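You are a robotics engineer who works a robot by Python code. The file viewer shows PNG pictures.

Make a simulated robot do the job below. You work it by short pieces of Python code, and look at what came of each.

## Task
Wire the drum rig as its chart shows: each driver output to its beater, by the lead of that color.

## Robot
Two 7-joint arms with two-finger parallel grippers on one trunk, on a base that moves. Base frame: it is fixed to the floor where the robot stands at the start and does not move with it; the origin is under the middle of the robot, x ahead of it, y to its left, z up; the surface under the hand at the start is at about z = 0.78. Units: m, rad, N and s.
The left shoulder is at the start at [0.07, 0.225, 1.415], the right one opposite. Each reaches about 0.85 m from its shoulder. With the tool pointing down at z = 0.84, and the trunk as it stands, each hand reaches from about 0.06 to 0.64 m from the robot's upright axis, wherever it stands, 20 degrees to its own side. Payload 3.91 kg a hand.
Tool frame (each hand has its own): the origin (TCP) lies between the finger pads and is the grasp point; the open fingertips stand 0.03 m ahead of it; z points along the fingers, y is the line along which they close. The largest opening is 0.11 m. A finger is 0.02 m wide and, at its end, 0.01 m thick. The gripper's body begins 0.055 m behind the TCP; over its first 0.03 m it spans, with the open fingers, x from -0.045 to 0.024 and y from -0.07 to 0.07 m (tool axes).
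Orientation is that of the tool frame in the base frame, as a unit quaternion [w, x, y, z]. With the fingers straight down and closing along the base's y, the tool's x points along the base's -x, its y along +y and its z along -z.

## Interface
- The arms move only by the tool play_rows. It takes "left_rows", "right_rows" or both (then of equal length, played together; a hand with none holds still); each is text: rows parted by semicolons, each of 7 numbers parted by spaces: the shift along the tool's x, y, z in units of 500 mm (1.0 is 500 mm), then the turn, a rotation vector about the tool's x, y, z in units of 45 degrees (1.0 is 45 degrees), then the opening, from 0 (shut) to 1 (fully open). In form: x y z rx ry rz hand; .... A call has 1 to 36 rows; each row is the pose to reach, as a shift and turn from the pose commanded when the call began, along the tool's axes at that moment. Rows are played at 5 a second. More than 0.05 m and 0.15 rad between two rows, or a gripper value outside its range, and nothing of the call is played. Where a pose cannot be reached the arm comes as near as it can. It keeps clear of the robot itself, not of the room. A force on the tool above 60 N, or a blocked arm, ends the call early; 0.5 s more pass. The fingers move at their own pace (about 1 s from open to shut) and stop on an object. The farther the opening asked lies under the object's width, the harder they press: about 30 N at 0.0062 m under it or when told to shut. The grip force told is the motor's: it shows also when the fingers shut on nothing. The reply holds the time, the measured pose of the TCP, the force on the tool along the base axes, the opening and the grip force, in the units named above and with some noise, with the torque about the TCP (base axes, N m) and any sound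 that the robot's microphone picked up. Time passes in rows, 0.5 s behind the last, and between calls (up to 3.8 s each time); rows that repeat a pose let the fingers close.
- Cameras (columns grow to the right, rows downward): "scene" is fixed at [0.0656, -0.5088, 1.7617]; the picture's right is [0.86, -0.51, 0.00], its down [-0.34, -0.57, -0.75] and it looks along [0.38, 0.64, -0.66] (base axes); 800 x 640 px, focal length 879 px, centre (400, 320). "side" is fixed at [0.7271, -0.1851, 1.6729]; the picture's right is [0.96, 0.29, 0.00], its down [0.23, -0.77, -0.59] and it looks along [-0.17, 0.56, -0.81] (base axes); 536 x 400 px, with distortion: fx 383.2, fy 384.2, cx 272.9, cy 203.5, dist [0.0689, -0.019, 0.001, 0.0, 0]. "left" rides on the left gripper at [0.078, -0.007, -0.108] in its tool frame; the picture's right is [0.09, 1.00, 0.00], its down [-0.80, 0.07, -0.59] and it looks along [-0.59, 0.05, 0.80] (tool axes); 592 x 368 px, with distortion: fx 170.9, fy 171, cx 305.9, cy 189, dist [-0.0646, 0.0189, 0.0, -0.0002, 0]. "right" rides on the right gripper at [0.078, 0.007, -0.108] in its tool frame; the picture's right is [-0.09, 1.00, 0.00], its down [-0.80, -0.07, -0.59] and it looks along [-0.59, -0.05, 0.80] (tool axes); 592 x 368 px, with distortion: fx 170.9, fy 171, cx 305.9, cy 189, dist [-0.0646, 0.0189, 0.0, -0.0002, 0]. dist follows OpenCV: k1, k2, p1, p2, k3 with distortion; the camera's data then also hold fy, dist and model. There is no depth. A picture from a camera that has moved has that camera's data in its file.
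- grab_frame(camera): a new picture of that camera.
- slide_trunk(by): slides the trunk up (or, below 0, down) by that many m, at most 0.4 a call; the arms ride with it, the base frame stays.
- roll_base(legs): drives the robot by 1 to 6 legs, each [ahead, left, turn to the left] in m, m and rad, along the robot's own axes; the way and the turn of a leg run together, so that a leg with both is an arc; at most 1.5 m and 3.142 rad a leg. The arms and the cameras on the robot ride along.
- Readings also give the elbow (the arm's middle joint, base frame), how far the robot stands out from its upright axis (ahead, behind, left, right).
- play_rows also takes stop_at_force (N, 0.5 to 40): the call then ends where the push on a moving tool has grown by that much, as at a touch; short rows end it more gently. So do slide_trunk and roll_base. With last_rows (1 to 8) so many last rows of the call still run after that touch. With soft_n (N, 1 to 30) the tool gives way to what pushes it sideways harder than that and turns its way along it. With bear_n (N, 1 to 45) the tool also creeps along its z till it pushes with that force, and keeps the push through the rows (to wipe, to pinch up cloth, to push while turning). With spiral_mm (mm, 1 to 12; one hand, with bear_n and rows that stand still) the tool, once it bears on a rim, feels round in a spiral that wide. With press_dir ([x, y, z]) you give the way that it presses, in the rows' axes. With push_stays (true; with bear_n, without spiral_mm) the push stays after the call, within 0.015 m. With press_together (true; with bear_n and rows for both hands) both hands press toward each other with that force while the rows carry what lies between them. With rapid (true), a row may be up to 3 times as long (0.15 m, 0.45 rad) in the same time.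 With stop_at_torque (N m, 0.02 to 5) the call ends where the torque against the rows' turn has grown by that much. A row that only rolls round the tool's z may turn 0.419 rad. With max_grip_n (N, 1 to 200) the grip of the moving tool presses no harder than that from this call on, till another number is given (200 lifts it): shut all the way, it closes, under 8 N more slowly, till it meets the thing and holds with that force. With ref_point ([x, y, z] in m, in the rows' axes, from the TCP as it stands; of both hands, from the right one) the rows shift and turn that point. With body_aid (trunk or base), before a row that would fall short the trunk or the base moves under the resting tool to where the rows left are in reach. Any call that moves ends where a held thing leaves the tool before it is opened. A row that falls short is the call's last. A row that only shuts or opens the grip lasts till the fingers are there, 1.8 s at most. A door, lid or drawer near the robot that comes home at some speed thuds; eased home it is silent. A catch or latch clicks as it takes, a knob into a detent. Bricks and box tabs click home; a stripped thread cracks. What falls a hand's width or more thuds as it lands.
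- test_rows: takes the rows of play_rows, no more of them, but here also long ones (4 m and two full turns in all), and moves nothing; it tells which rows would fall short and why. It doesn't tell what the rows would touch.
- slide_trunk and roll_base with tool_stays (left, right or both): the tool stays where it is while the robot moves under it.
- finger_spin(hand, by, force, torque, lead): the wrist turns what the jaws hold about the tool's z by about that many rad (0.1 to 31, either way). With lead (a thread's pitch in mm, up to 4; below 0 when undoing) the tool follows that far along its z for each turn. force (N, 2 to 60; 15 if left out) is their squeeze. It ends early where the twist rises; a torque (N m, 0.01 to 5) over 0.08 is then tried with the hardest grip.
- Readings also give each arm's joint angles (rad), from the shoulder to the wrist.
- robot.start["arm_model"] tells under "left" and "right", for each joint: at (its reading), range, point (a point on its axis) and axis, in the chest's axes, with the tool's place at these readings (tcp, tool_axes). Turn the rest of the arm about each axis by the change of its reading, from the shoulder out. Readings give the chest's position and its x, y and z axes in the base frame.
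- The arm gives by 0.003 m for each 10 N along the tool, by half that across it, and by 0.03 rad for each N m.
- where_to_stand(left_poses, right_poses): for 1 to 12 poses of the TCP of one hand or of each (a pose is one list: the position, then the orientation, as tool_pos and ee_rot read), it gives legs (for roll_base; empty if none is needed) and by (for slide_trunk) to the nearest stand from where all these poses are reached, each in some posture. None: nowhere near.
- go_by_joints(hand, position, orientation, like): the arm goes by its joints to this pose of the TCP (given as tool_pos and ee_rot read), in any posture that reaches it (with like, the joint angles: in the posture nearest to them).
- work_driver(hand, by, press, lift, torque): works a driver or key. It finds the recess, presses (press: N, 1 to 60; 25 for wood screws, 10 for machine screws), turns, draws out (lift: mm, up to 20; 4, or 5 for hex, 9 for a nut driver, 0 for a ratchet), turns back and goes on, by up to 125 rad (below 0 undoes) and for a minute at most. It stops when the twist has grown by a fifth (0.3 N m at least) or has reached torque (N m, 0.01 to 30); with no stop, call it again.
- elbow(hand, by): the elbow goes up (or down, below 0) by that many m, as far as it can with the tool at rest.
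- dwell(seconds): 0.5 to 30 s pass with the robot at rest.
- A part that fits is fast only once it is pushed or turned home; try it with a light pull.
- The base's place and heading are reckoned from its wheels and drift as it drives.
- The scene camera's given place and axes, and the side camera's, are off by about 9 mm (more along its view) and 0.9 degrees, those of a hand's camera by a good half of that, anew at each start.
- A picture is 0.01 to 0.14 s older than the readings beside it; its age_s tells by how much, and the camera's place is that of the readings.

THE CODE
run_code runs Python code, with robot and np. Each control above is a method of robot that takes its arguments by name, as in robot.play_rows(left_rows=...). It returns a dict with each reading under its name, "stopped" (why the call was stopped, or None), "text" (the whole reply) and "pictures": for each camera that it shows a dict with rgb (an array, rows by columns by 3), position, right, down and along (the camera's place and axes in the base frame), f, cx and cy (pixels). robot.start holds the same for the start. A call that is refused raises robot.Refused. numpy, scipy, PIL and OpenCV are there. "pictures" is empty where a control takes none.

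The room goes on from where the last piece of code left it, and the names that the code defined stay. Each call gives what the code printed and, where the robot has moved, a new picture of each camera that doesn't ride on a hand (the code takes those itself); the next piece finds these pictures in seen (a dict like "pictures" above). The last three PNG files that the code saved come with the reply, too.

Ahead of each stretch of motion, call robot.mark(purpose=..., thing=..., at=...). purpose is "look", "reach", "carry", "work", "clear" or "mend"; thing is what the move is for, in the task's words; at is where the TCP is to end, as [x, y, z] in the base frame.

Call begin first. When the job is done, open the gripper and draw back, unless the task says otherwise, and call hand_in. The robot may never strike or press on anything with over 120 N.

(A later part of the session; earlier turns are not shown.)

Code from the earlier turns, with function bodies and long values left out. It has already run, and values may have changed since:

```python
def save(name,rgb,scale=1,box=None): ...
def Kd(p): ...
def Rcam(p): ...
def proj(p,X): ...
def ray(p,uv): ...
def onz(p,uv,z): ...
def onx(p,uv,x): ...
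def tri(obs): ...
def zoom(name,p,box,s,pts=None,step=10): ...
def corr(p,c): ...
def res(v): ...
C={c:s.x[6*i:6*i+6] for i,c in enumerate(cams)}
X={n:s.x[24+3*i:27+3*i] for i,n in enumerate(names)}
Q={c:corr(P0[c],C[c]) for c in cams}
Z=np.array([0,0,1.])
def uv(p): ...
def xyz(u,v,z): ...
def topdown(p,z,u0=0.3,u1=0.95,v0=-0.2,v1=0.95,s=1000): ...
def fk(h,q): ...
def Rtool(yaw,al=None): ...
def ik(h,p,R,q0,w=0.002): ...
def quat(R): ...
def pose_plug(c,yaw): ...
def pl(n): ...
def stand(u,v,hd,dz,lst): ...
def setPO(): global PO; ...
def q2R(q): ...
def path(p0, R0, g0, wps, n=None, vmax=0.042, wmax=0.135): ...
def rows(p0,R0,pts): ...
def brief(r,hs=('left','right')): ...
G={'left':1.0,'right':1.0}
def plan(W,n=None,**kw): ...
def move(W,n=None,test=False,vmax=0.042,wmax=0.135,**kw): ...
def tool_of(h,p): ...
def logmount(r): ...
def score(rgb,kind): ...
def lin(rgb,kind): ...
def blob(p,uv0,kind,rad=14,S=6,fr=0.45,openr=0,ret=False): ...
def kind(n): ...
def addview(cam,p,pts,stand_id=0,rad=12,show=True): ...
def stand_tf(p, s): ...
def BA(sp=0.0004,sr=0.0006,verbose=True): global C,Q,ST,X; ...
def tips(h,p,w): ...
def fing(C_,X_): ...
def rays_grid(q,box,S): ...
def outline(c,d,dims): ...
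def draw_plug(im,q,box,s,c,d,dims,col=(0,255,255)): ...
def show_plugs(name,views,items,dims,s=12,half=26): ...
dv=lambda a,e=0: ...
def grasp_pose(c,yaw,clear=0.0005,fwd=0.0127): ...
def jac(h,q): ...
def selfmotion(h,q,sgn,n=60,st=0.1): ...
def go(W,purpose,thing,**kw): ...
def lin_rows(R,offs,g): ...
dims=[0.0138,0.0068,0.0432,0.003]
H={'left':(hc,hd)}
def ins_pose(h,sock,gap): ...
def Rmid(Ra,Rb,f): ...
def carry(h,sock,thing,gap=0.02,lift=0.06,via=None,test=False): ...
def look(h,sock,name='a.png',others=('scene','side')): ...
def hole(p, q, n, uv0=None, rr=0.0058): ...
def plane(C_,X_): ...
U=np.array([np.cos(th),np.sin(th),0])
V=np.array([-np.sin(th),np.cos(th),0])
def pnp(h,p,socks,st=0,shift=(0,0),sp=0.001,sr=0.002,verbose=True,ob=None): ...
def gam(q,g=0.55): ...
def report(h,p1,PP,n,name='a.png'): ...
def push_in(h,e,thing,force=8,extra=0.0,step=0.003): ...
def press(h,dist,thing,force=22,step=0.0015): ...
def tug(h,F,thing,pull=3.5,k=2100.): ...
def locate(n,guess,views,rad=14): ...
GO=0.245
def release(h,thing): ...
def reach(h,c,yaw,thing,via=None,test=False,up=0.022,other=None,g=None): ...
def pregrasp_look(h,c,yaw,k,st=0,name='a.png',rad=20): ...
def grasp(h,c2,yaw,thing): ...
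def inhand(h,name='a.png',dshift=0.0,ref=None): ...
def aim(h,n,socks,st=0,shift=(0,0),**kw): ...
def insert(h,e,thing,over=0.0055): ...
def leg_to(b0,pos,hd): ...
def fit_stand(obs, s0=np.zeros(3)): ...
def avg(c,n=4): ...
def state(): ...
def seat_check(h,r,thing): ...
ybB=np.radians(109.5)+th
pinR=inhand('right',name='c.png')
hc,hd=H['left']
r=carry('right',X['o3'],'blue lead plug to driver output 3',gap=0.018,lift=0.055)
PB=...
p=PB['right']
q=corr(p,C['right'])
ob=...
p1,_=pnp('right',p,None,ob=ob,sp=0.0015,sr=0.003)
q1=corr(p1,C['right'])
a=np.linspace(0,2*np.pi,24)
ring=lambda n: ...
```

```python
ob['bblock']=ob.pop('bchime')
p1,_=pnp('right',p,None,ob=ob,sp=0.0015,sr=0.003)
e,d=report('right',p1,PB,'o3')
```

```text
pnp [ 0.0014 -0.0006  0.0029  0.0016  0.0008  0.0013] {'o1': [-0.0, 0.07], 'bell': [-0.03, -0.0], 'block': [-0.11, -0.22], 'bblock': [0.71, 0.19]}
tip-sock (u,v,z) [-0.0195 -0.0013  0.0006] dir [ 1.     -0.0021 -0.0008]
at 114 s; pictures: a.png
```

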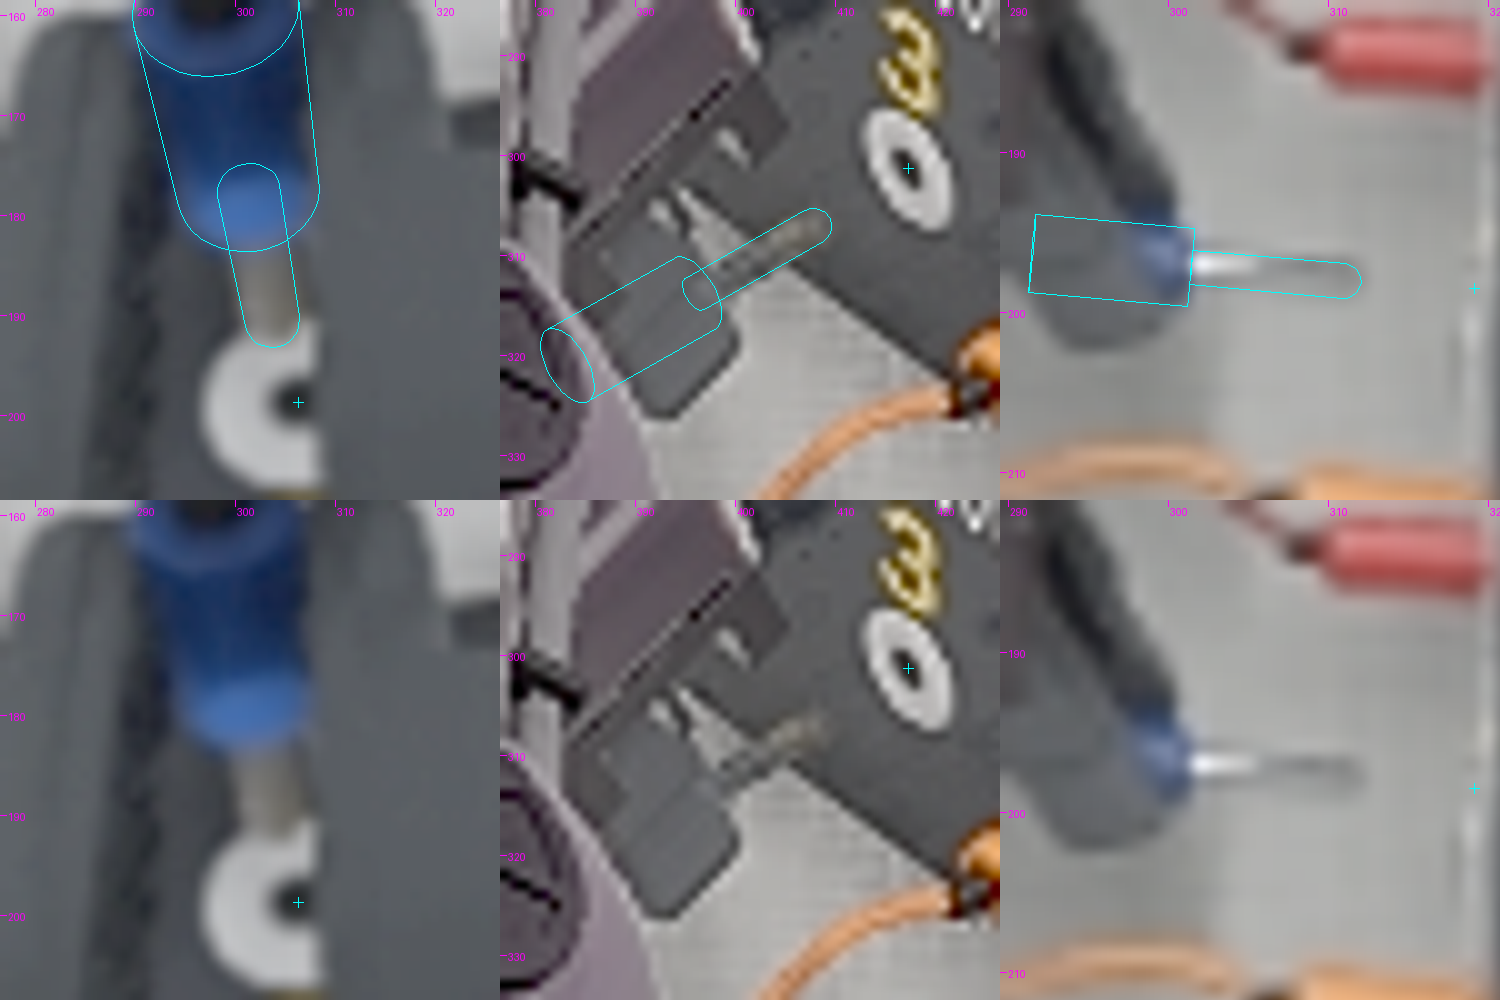

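```python
r=insert('right',e+[0,0.0002,0.0001],'blue lead plug into driver output 3',over=0.005)
r2=seat_check('right',r,'light pull on the blue lead plug')
e,PB,ob=aim('right','o3',['o1','bell'],sp=0.0015,sr=0.003)
```

```text
stopped: None t 116.1
right [0.628, 0.4556, 0.849] F [-3.1, -3.8, 3.6] T [-0.04, -0.12, -0.16] w 0.0125 30.1 q [1.145, -0.185, -1.25, 0.581, -0.915, -0.777, 1.92] elb [0.366, 0.1758, 1.1315]
chest [0.0092, 0.2633, 1.2465] base [0.0067, 0.2575, 0.194] out [0.67, 0.265, 0.579, 0.287]
>> right joints allow a turn about the tool's z of: [2.269, -3.491]
depth 0.012945567326819788 F [-3.7505 -3.1597  3.6   ]
stopped: None t 118.4
right [0.6438, 0.4592, 0.8494] F [-18.9, -10.5, 6.8] T [-0.18, 0.16, -0.17] w 0.0125 30.2 q [1.18, -0.312, -1.159, 0.298, -0.803, -0.737, 1.7] elb [0.3504, 0.2104, 1.1482]
chest [0.0055, 0.2611, 1.2479] base [0.0065, 0.2574, 0.194] out [0.687, 0.265, 0.578, 0.293]
>> right joints allow a turn about the tool's z of: [2.094, -0.349]
>> heard: snap
depth 0.03179327835397319 F [-20.5185  -6.8155   6.8   ]
stopped: None t 119.5
right [0.6438, 0.4581, 0.8495] F [7.1, 0.7, 0.3] T [0.0, -0.1, -0.02] w 0.0125 30.5 q [1.152, -0.23, -1.203, 0.471, -0.845, -0.77, 1.805] elb [0.3621, 0.1859, 1.1343]
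chest [0.012, 0.2648, 1.2483] base [0.0071, 0.2577, 0.194] out [0.686, 0.265, 0.58, 0.289]
>> right joints allow a turn about the tool's z of: [2.269, -1.92]
back cmd 0.011716343174977948 went [-0.002  -0.0001 -0.0005] F [ 7.1067 -0.6279  0.3   ]
pnp [ 0.0003  0.0006 -0.0001  0.0007 -0.0003 -0.0005] {'o1': [0.01, -0.0]}
tip-sock (u,v,z) [ 0.0279 -0.0009  0.0018] dir [ 1.     -0.0069  0.0066]
at 120 s; pictures: scene, side, a.png, b.png
```

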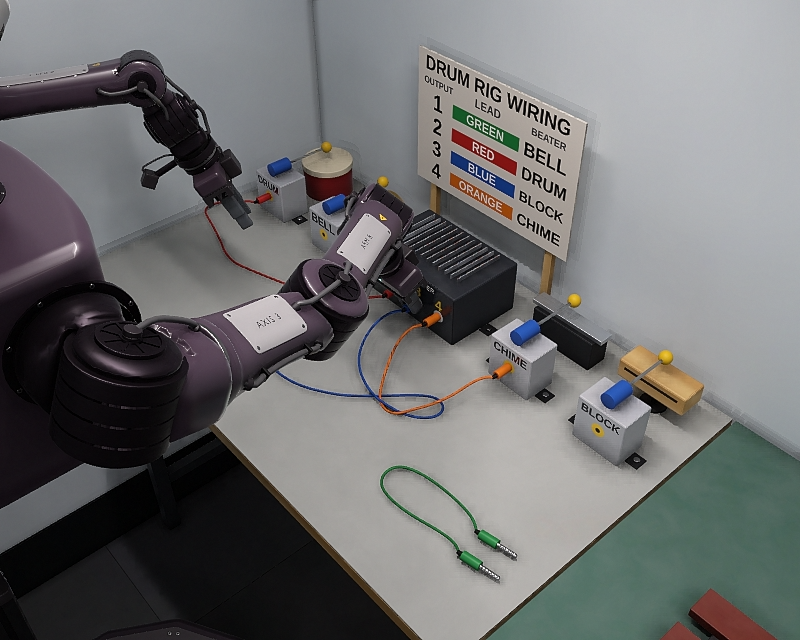

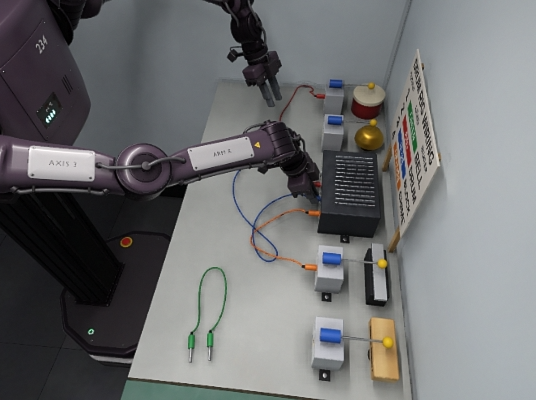

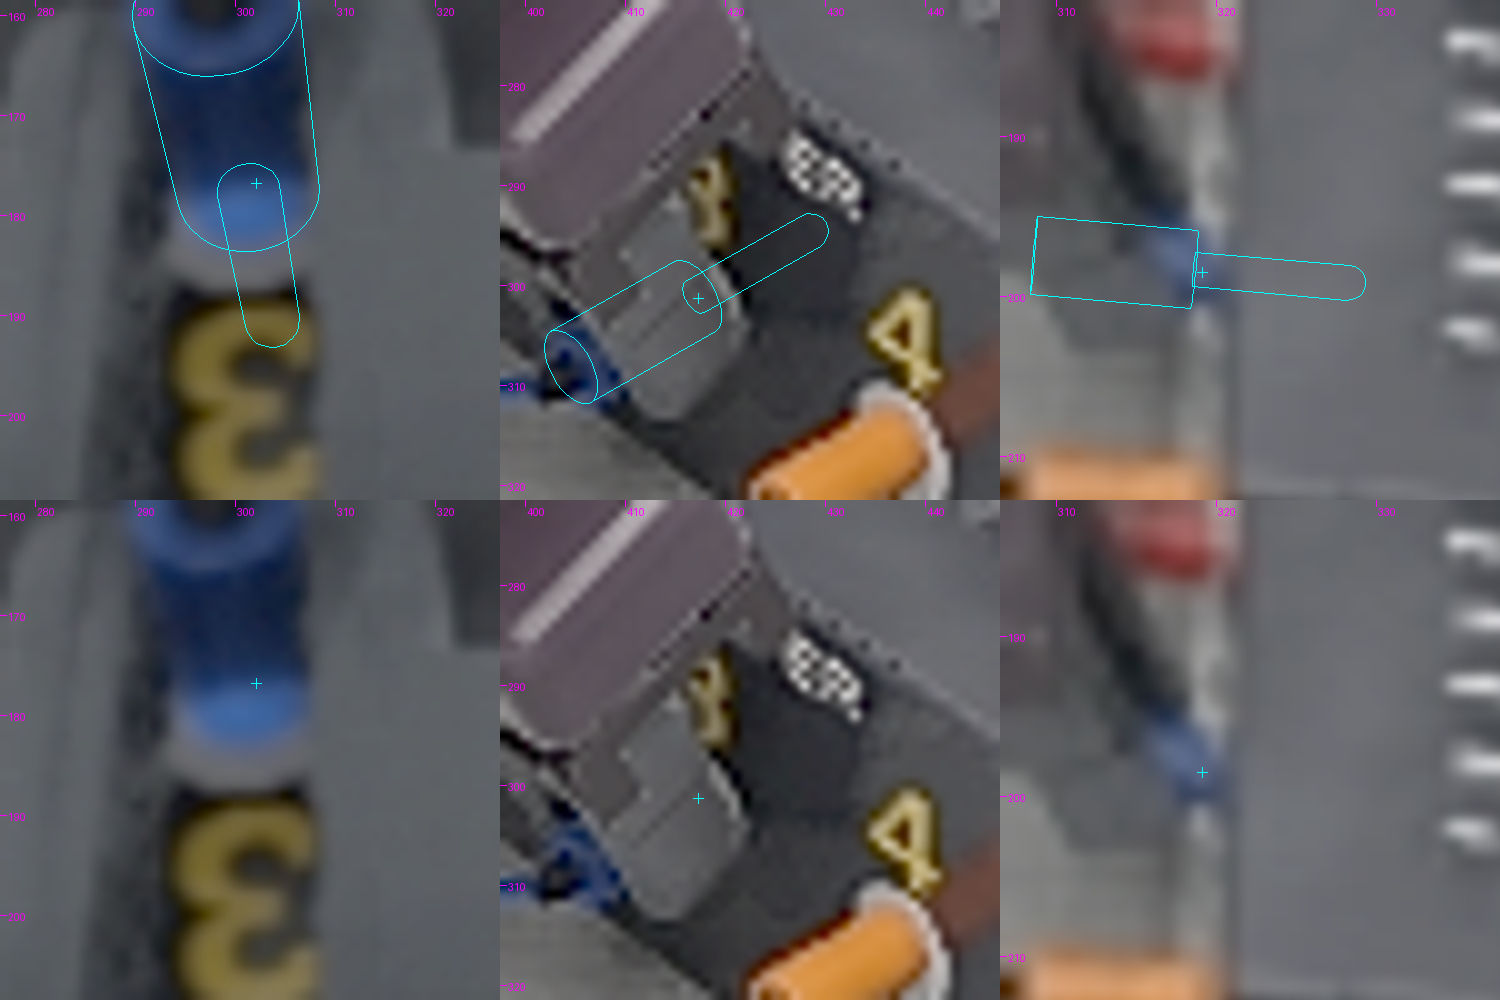

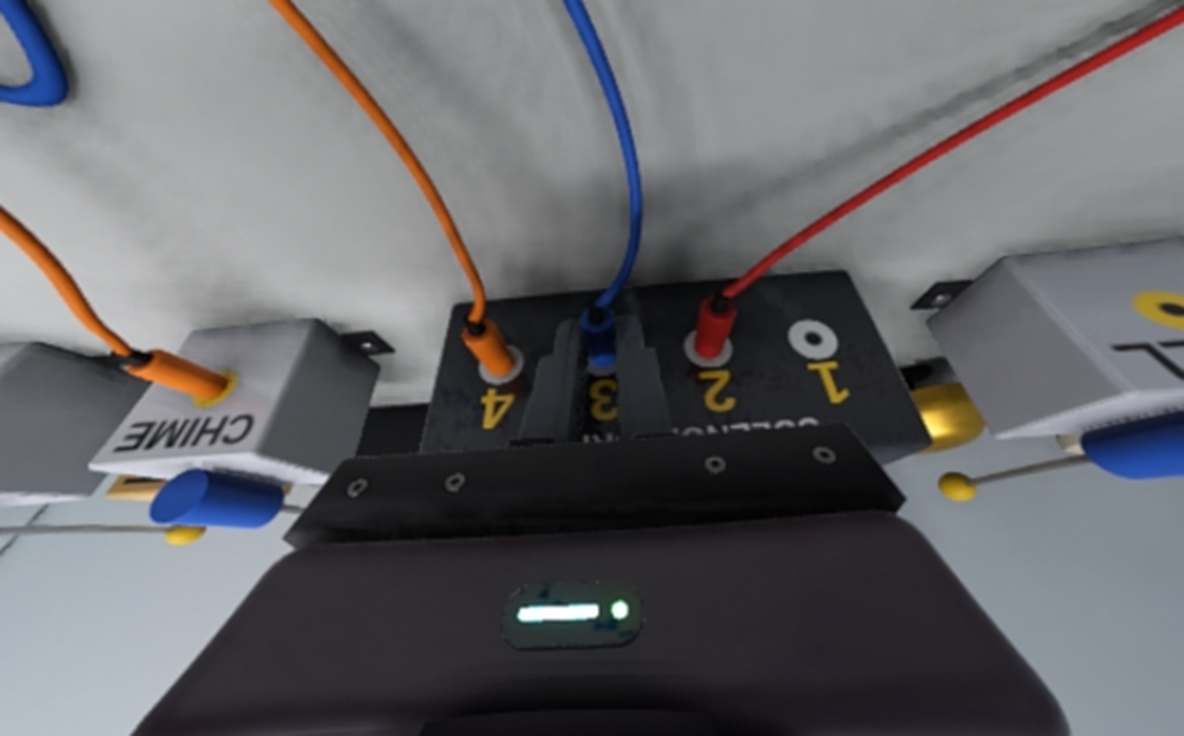

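```python
p=avg('left'); q=corr(p,C['left']); print(proj(q,X['bB']))
zoom('a.png',q,(0,0,592,240),2,proj(q,[X['bB']]),20)
zoom('b.png',corr(PB['side'],C['side']),(200,130,330,280),6,proj(Q['side'],[X['bB']]))
```

```text
[[164.0251  49.6667]]
at 120 s; pictures: a.png, b.png
```

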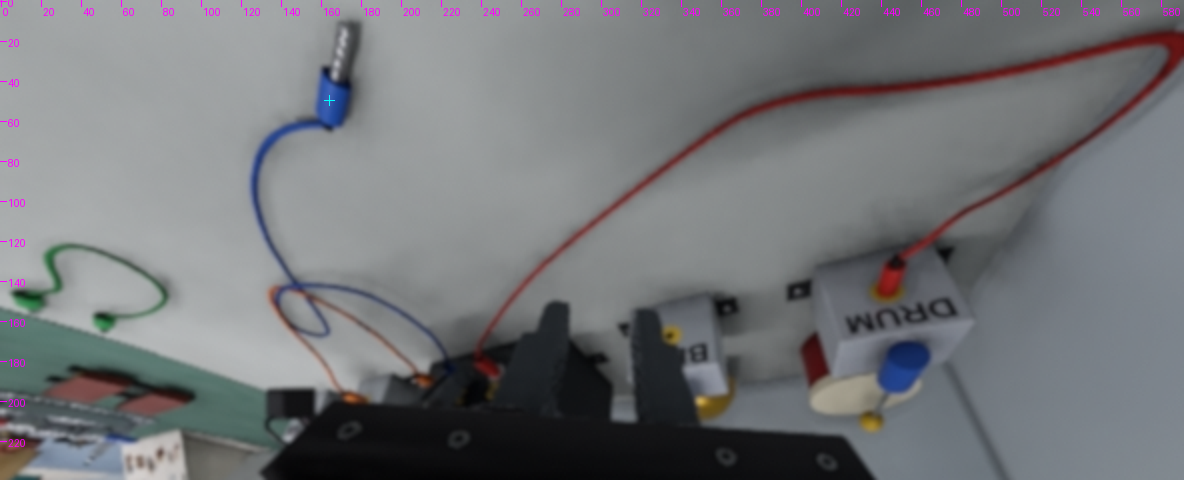

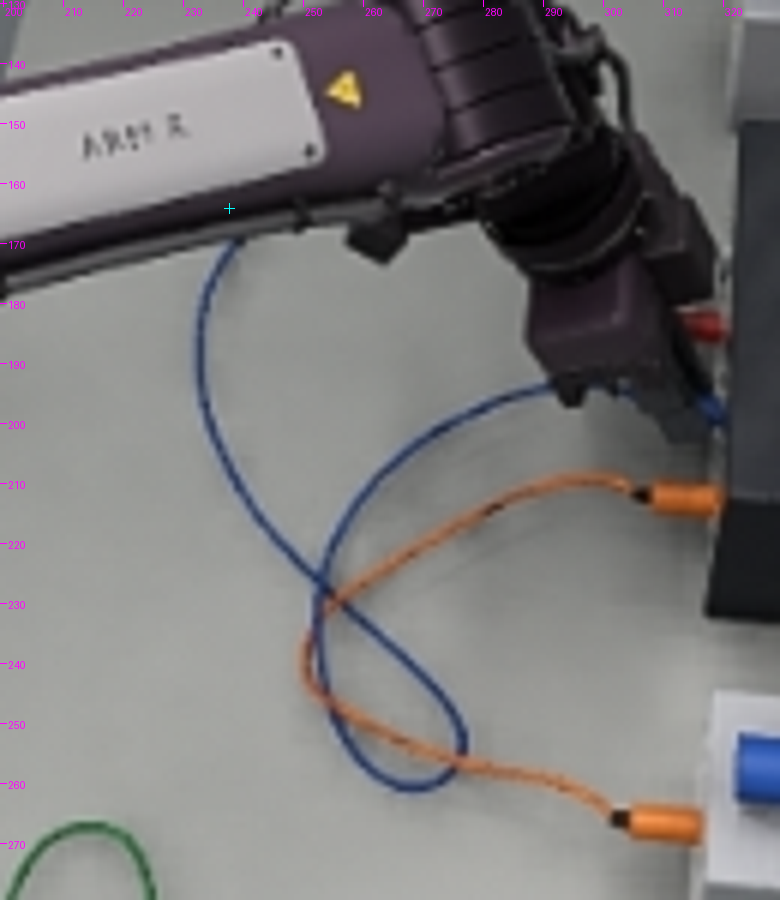

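```python
t,R=state()['right']; robot.mark(purpose='clear',thing='blue lead plug in driver output 3',at=t.tolist())
r=robot.play_rows(right_rows=lin_rows(R,[0.002*U],GO)); G['right']=GO; brief(r,['right'])
r=reach('right',X['bB'],ybB,'second blue lead plug')
if r:
    PP,q,c2=pregrasp_look('right',X['bB'],ybB,'b')
    show_plugs('a.png',[q],[(c2*[1,1,0]+0.7873*Z-0.0008*dv(ybB),dv(ybB))],dims,s=10,half=40)
```

```text
stopped: None t 121.2
right [0.6414, 0.459, 0.8486] F [0.6, 0.2, -1.0] T [0.0, -0.02, -0.02] w 0.0265 0.0 q [1.15, -0.229, -1.196, 0.471, -0.852, -0.766, 1.805] elb [0.3621, 0.1859, 1.1343]
chest [0.0107, 0.2642, 1.2465] base [0.0068, 0.2575, 0.194] out [0.684, 0.265, 0.58, 0.288]
>> right joints allow a turn about the tool's z of: [2.269, -1.745]
stopped: None t 125.9
right [0.4024, 0.5349, 0.8328] F [-0.6, 0.4, 0.2] T [0.0, -0.02, 0.02] w 0.0265 0.0 q [1.117, -0.154, -1.47, 0.923, -1.145, -0.108, 0.599] elb [0.3648, 0.1648, 1.1187]
chest [0.0102, 0.2643, 1.2461] base [0.0067, 0.2575, 0.194] out [0.557, 0.265, 0.58, 0.285]
>> right joints allow a turn about the tool's z of: [2.793, -4.014]
plug seen [0.3975 0.5395 0.789 ] shift [0.0002 0.0007 0.    ] px [-0.4632  0.4049]
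at 126 s; pictures: scene, side, a.png
```

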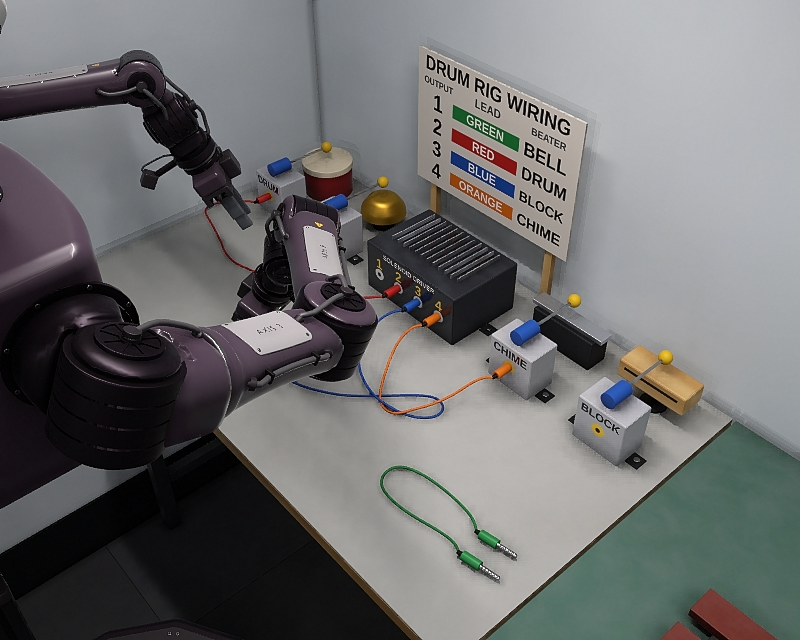

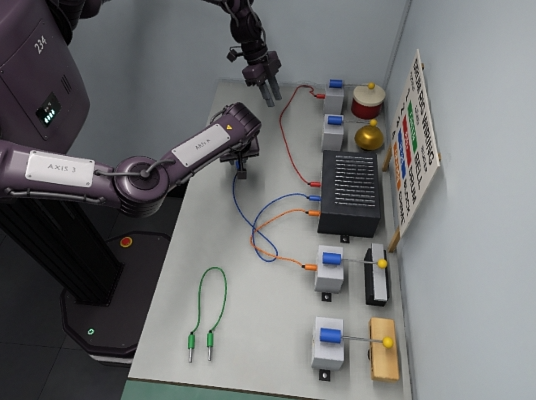

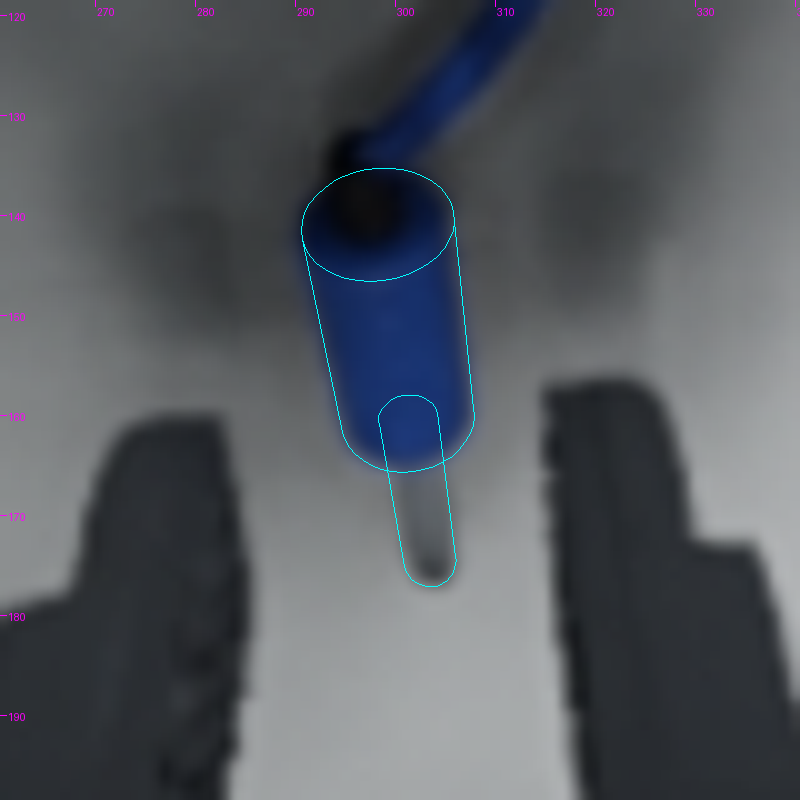

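```python
r=grasp('right',c2-0.001*dv(ybB),ybB,'second blue lead plug')
H['right']=(hc,hd)
pinR2=inhand('right',name='c.png',ref=pinR)
t,R=state()['right']; pe,Re=ins_pose('right',X['block'],0.018)
WB=[(t+0.035*Z,R,0),(xyz(0.48,0.27,0.872),Rmid(R,Re,0.3),0),(xyz(0.54,0.09,0.875),Rmid(R,Re,0.68),0),(xyz(0.63,-0.045,0.862),Re,0),(pe,Re,0)]
move({'right':WB},test=True,vmax=0.033)
```

```text
stopped: None t 126.7
right [0.4053, 0.5305, 0.8156] F [0.4, -0.4, -0.8] T [-0.02, 0.01, 0.02] w 0.0265 0.1 q [1.096, -0.159, -1.489, 0.885, -1.115, -0.099, 0.564] elb [0.3621, 0.1665, 1.1141]
chest [0.0102, 0.2643, 1.2461] base [0.0067, 0.2575, 0.194] out [0.557, 0.265, 0.58, 0.285]
>> right joints allow a turn about the tool's z of: [2.793, -3.84]
stopped: stopped in row 6 (right hand): the force on the tool changed by as much as was asked; the commanded pose now lies on the row's line, as far along as the tool got t 128.5
right [0.4036, 0.5332, 0.8101] F [-0.7, 0.3, 0.2] T [-0.04, 0.03, 0.0] w 0.0266 0.4 q [1.091, -0.171, -1.494, 0.864, -1.108, -0.096, 0.553] elb [0.3581, 0.1726, 1.1106]
chest [0.0096, 0.2638, 1.2464] base [0.0067, 0.2575, 0.194] out [0.557, 0.265, 0.58, 0.286]
>> right joints allow a turn about the tool's z of: [2.618, -3.84]
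>> stopped in row 6 (right hand): the force on the tool changed by as much as was asked; the commanded pose now lies on the row's line, as far along as the tool got
at touch [-0.0002  0.0007 -0.0002]
stopped: None t 129.2
right [0.4038, 0.5333, 0.8126] F [0.0, 0.3, 0.1] T [0.0, 0.01, 0.0] w 0.0129 29.7 q [1.093, -0.176, -1.496, 0.855, -1.108, -0.093, 0.552] elb [0.3578, 0.171, 1.111]
chest [0.0097, 0.2639, 1.2464] base [0.0067, 0.2575, 0.194] out [0.557, 0.265, 0.58, 0.286]
>> right joints allow a turn about the tool's z of: [2.618, -3.84]
21 every row is in reach
at 129 s; pictures: scene, side, c.png
```

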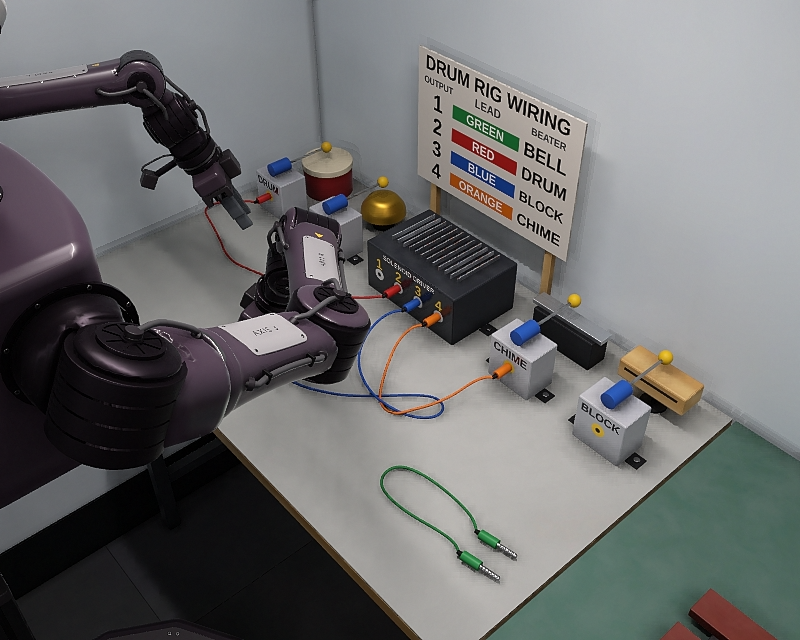

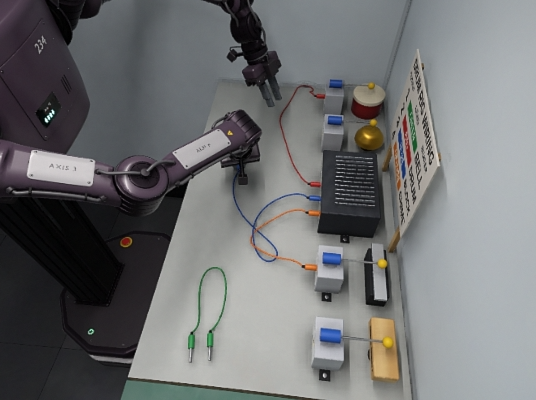

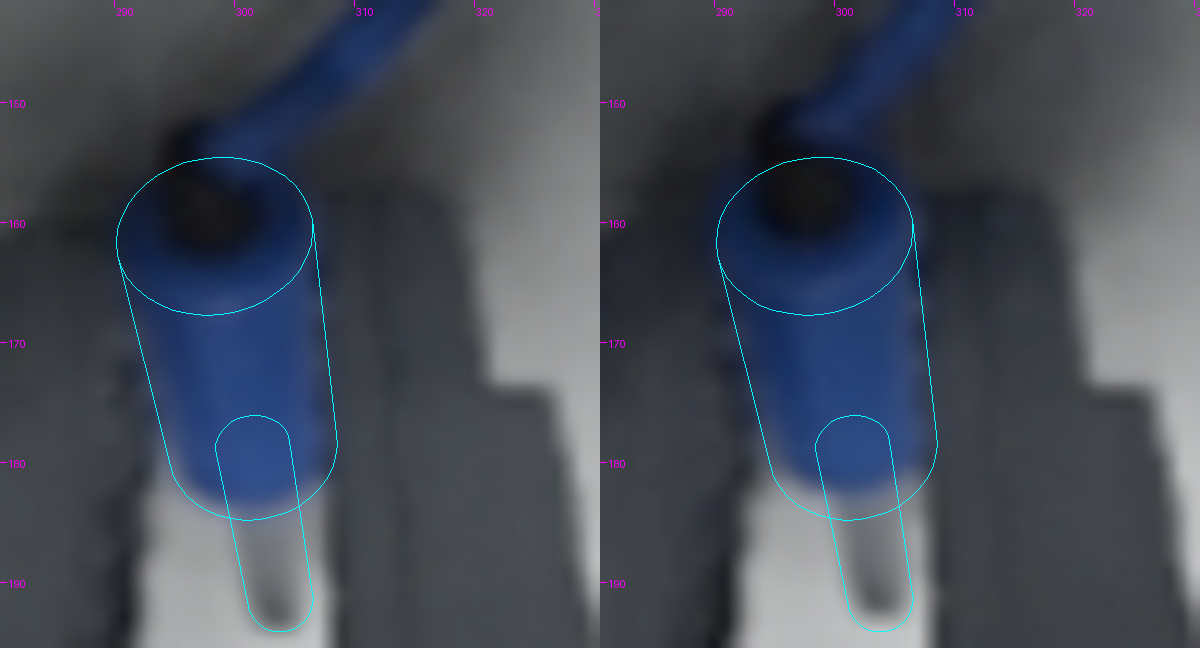

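```python
r=go({'right':WB},'carry','blue lead plug to the block beater',vmax=0.033)
if r:
    PB={c:avg(c,4) for c in('right','scene','side')}; p=PB['right']; q=corr(p,C['right'])
    zoom('b.png',q,(0,0,592,300),2,proj(q,[X[n] for n in('block','sblock','sblockL','schime','bblock','bchime','chime')]),20)
    e,d=report('right',p,PB,'block')
```

```text
stopped: None t 133.9
right [0.6695, 0.0702, 0.8457] F [0.1, 0.2, -0.3] T [0.01, -0.01, -0.02] w 0.0129 29.9 q [0.904, 0.853, -1.061, 1.332, -0.972, -0.501, 1.702] elb [0.3259, -0.1262, 1.1265]
chest [0.0092, 0.2613, 1.2462] base [0.0067, 0.2575, 0.194] out [0.637, 0.265, 0.578, 0.514]
>> right joints allow a turn about the tool's z of: [4.014, -5.411]
tip-sock (u,v,z) [-0.0176 -0.0025 -0.002 ] dir [ 1.      0.0026 -0.0069]
at 134 s; pictures: scene, side, b.png, a.png
```

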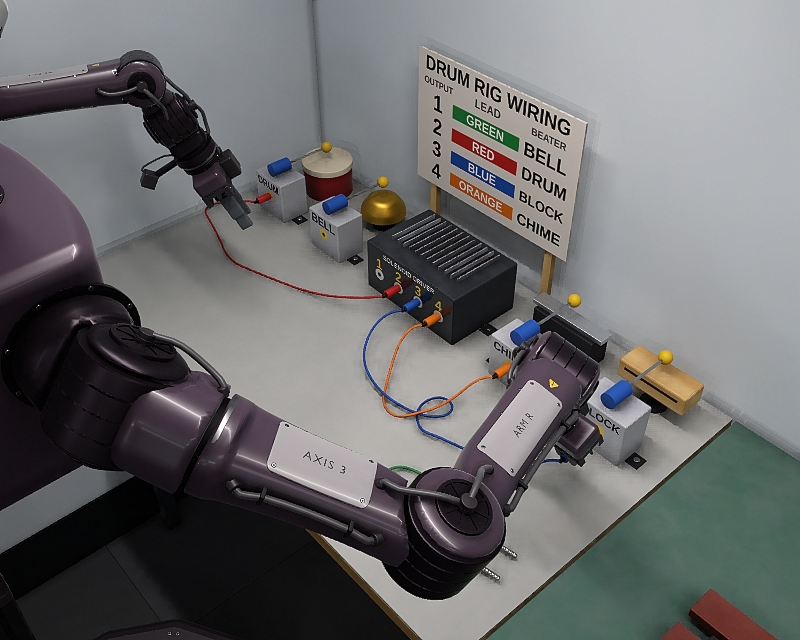

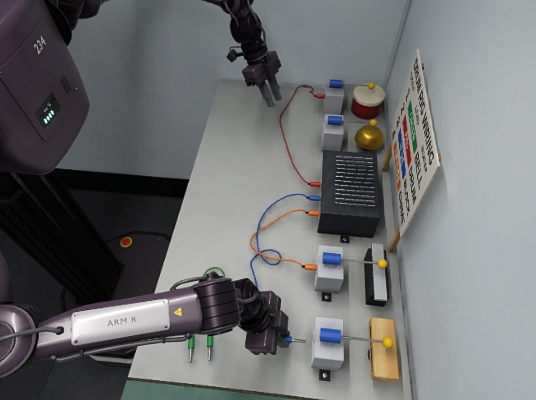

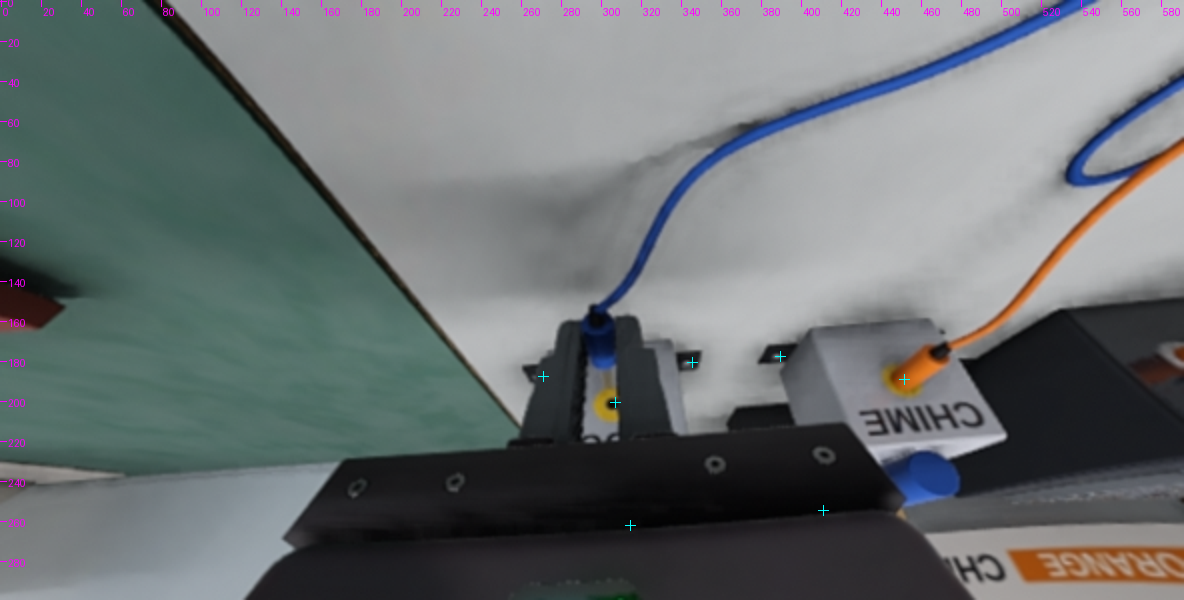

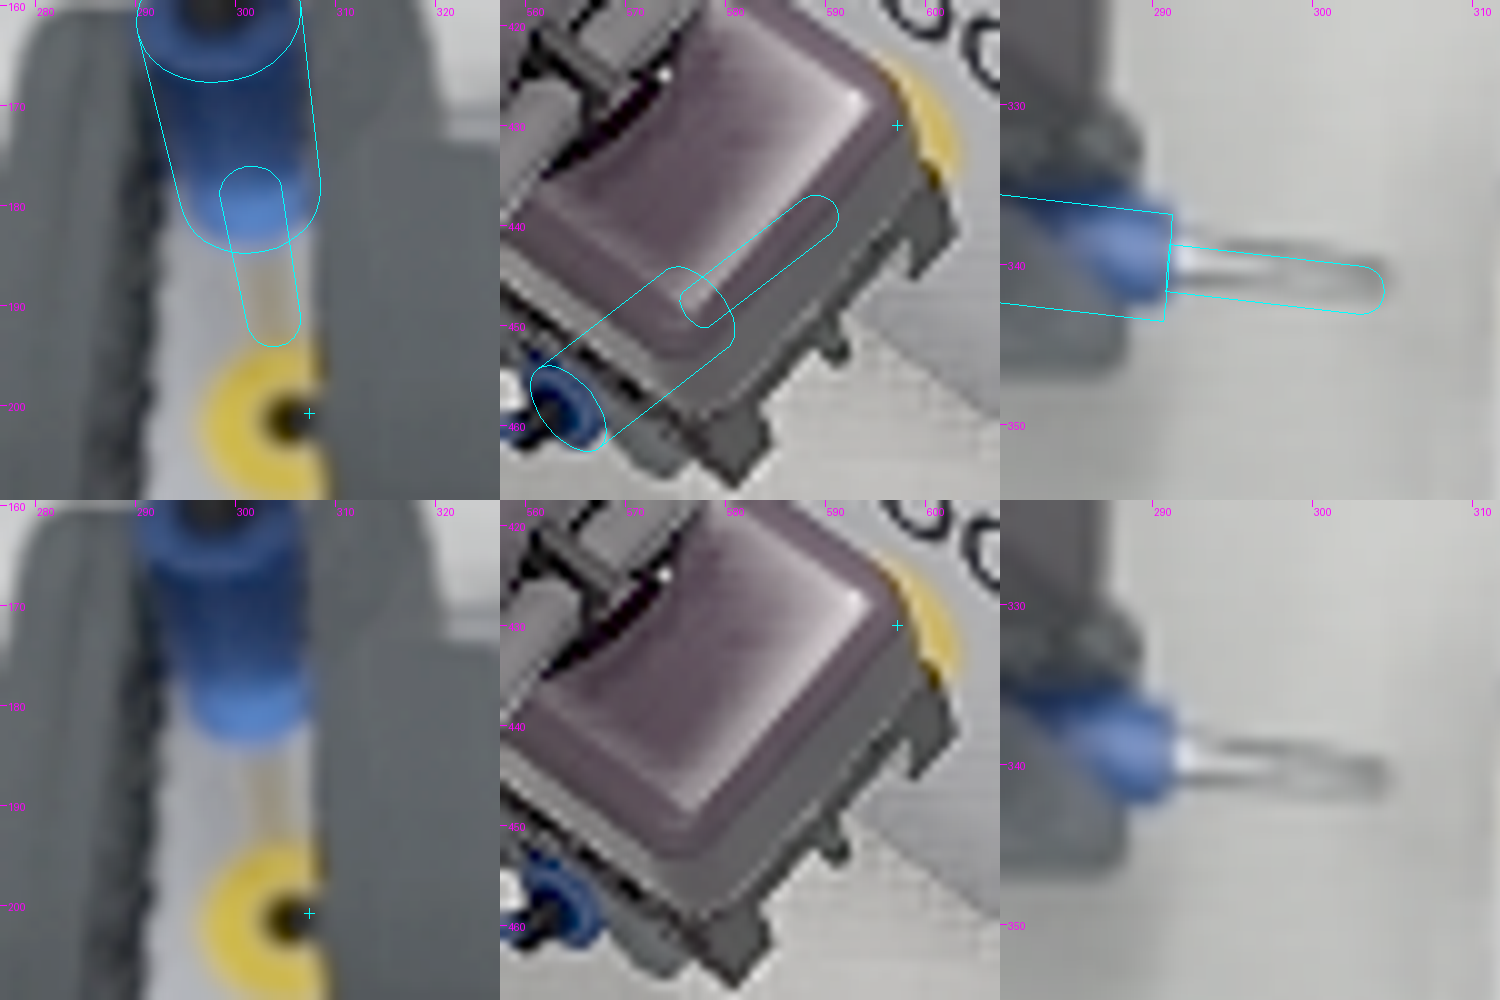

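```python
zoom('c.png',gam(q,0.7),(335,165,470,205),10,proj(q,[X[n] for n in('sblockL','schime','chime')]))
ob={'block':np.array([305.4,201.4])}
p1,_=pnp('right',p,None,ob=ob,sp=0.0012,sr=0.002)
e,d=report('right',p1,PB,'block')
q1=corr(p1,C['right'])
zoom('c.png',gam(q1,0.7),(290,165,470,215),8,proj(q1,[X[n] for n in('sblockL','schime')]+ring('chime')+ring('block')))
```

```text
pnp [ 0.0003  0.001  -0.0001  0.0022 -0.0005  0.    ] {'block': [0.03, -0.01]}
tip-sock (u,v,z) [-0.0177 -0.0001 -0.0025] dir [ 1.      0.0035 -0.0071]
at 134 s; pictures: a.png, c.png
```

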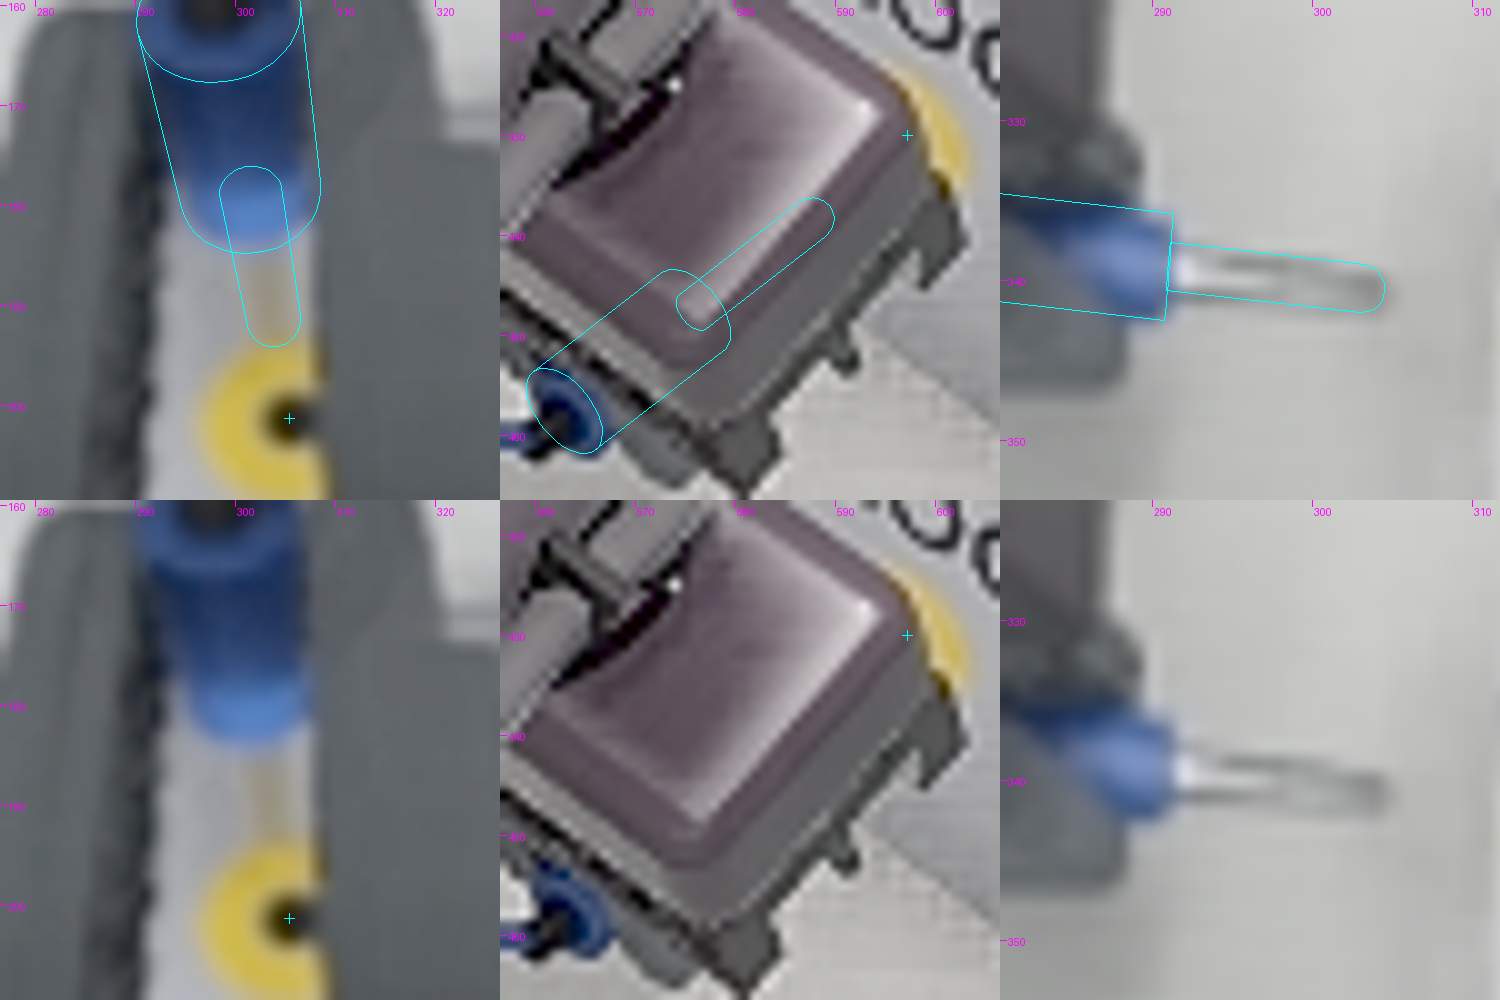

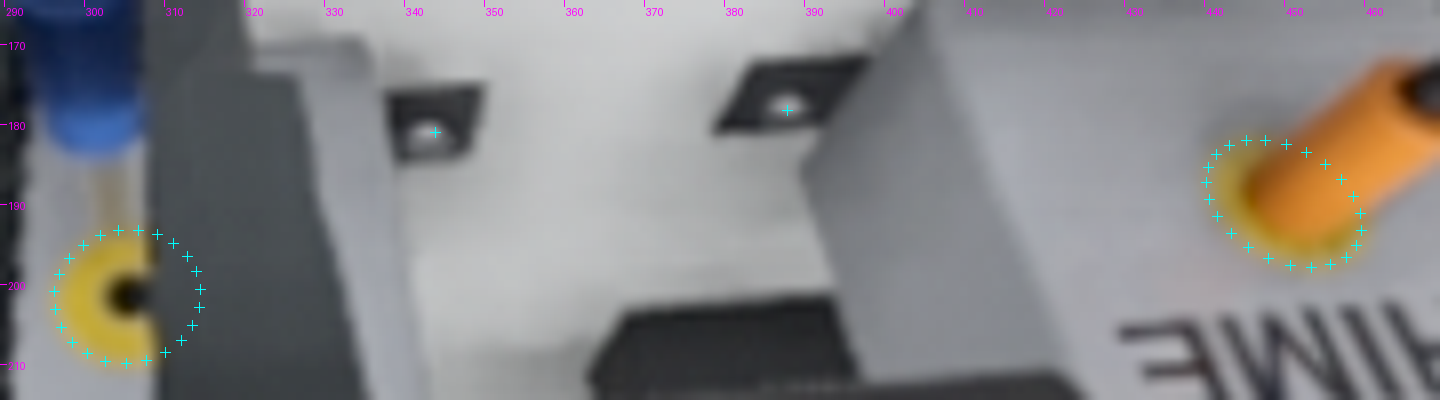

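```python
r=insert('right',e+[0,0.0004,-0.0004],'blue lead plug into the block beater',over=0.0045)
r2=seat_check('right',r,'light pull on the blue lead plug')
PB={c:avg(c,4) for c in('right','scene','side')}
e,d=report('right',PB['right'],PB,'block')
```

```text
stopped: None t 135.8
right [0.697, 0.0758, 0.8494] F [-2.4, 0.2, 2.4] T [0.03, -0.05, -0.02] w 0.0129 30.0 q [0.96, 0.77, -1.063, 1.185, -0.976, -0.485, 1.637] elb [0.3417, -0.105, 1.1235]
chest [0.0091, 0.2609, 1.2475] base [0.0067, 0.2575, 0.194] out [0.665, 0.265, 0.578, 0.496]
>> right joints allow a turn about the tool's z of: [4.189, -5.411]
depth 0.010230133396065173 F [-2.3214  0.6413  2.4   ]
stopped: None t 137.8
right [0.7151, 0.0793, 0.8495] F [-10.8, -1.4, 2.7] T [0.03, 0.12, 0.04] w 0.0129 30.3 q [1.004, 0.7, -1.068, 1.054, -0.977, -0.466, 1.581] elb [0.3571, -0.0857, 1.1262]
chest [0.0085, 0.2611, 1.2461] base [0.0067, 0.2575, 0.194] out [0.684, 0.265, 0.578, 0.479]
>> right joints allow a turn about the tool's z of: [4.363, -5.411]
>> heard: snap
depth 0.029185008121950694 F [-10.8724   0.6257   2.7   ]
stopped: None t 138.9
right [0.7148, 0.0793, 0.849] F [3.0, 2.3, 1.8] T [0.1, -0.05, 0.05] w 0.0129 30.6 q [0.99, 0.721, -1.065, 1.091, -0.965, -0.469, 1.59] elb [0.3535, -0.09, 1.1259]
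chest [0.0107, 0.2624, 1.2472] base [0.0069, 0.2576, 0.194] out [0.683, 0.265, 0.578, 0.484]
>> right joints allow a turn about the tool's z of: [4.363, -5.411]
back cmd 0.0070109124650180165 went [-0.0003  0.0014  0.001 ] F [3.3743 1.7042 1.8   ]
tip-sock (u,v,z) [0.0291 0.0005 0.0026] dir [ 1.      0.005  -0.0008]
at 139 s; pictures: scene, side, a.png
```

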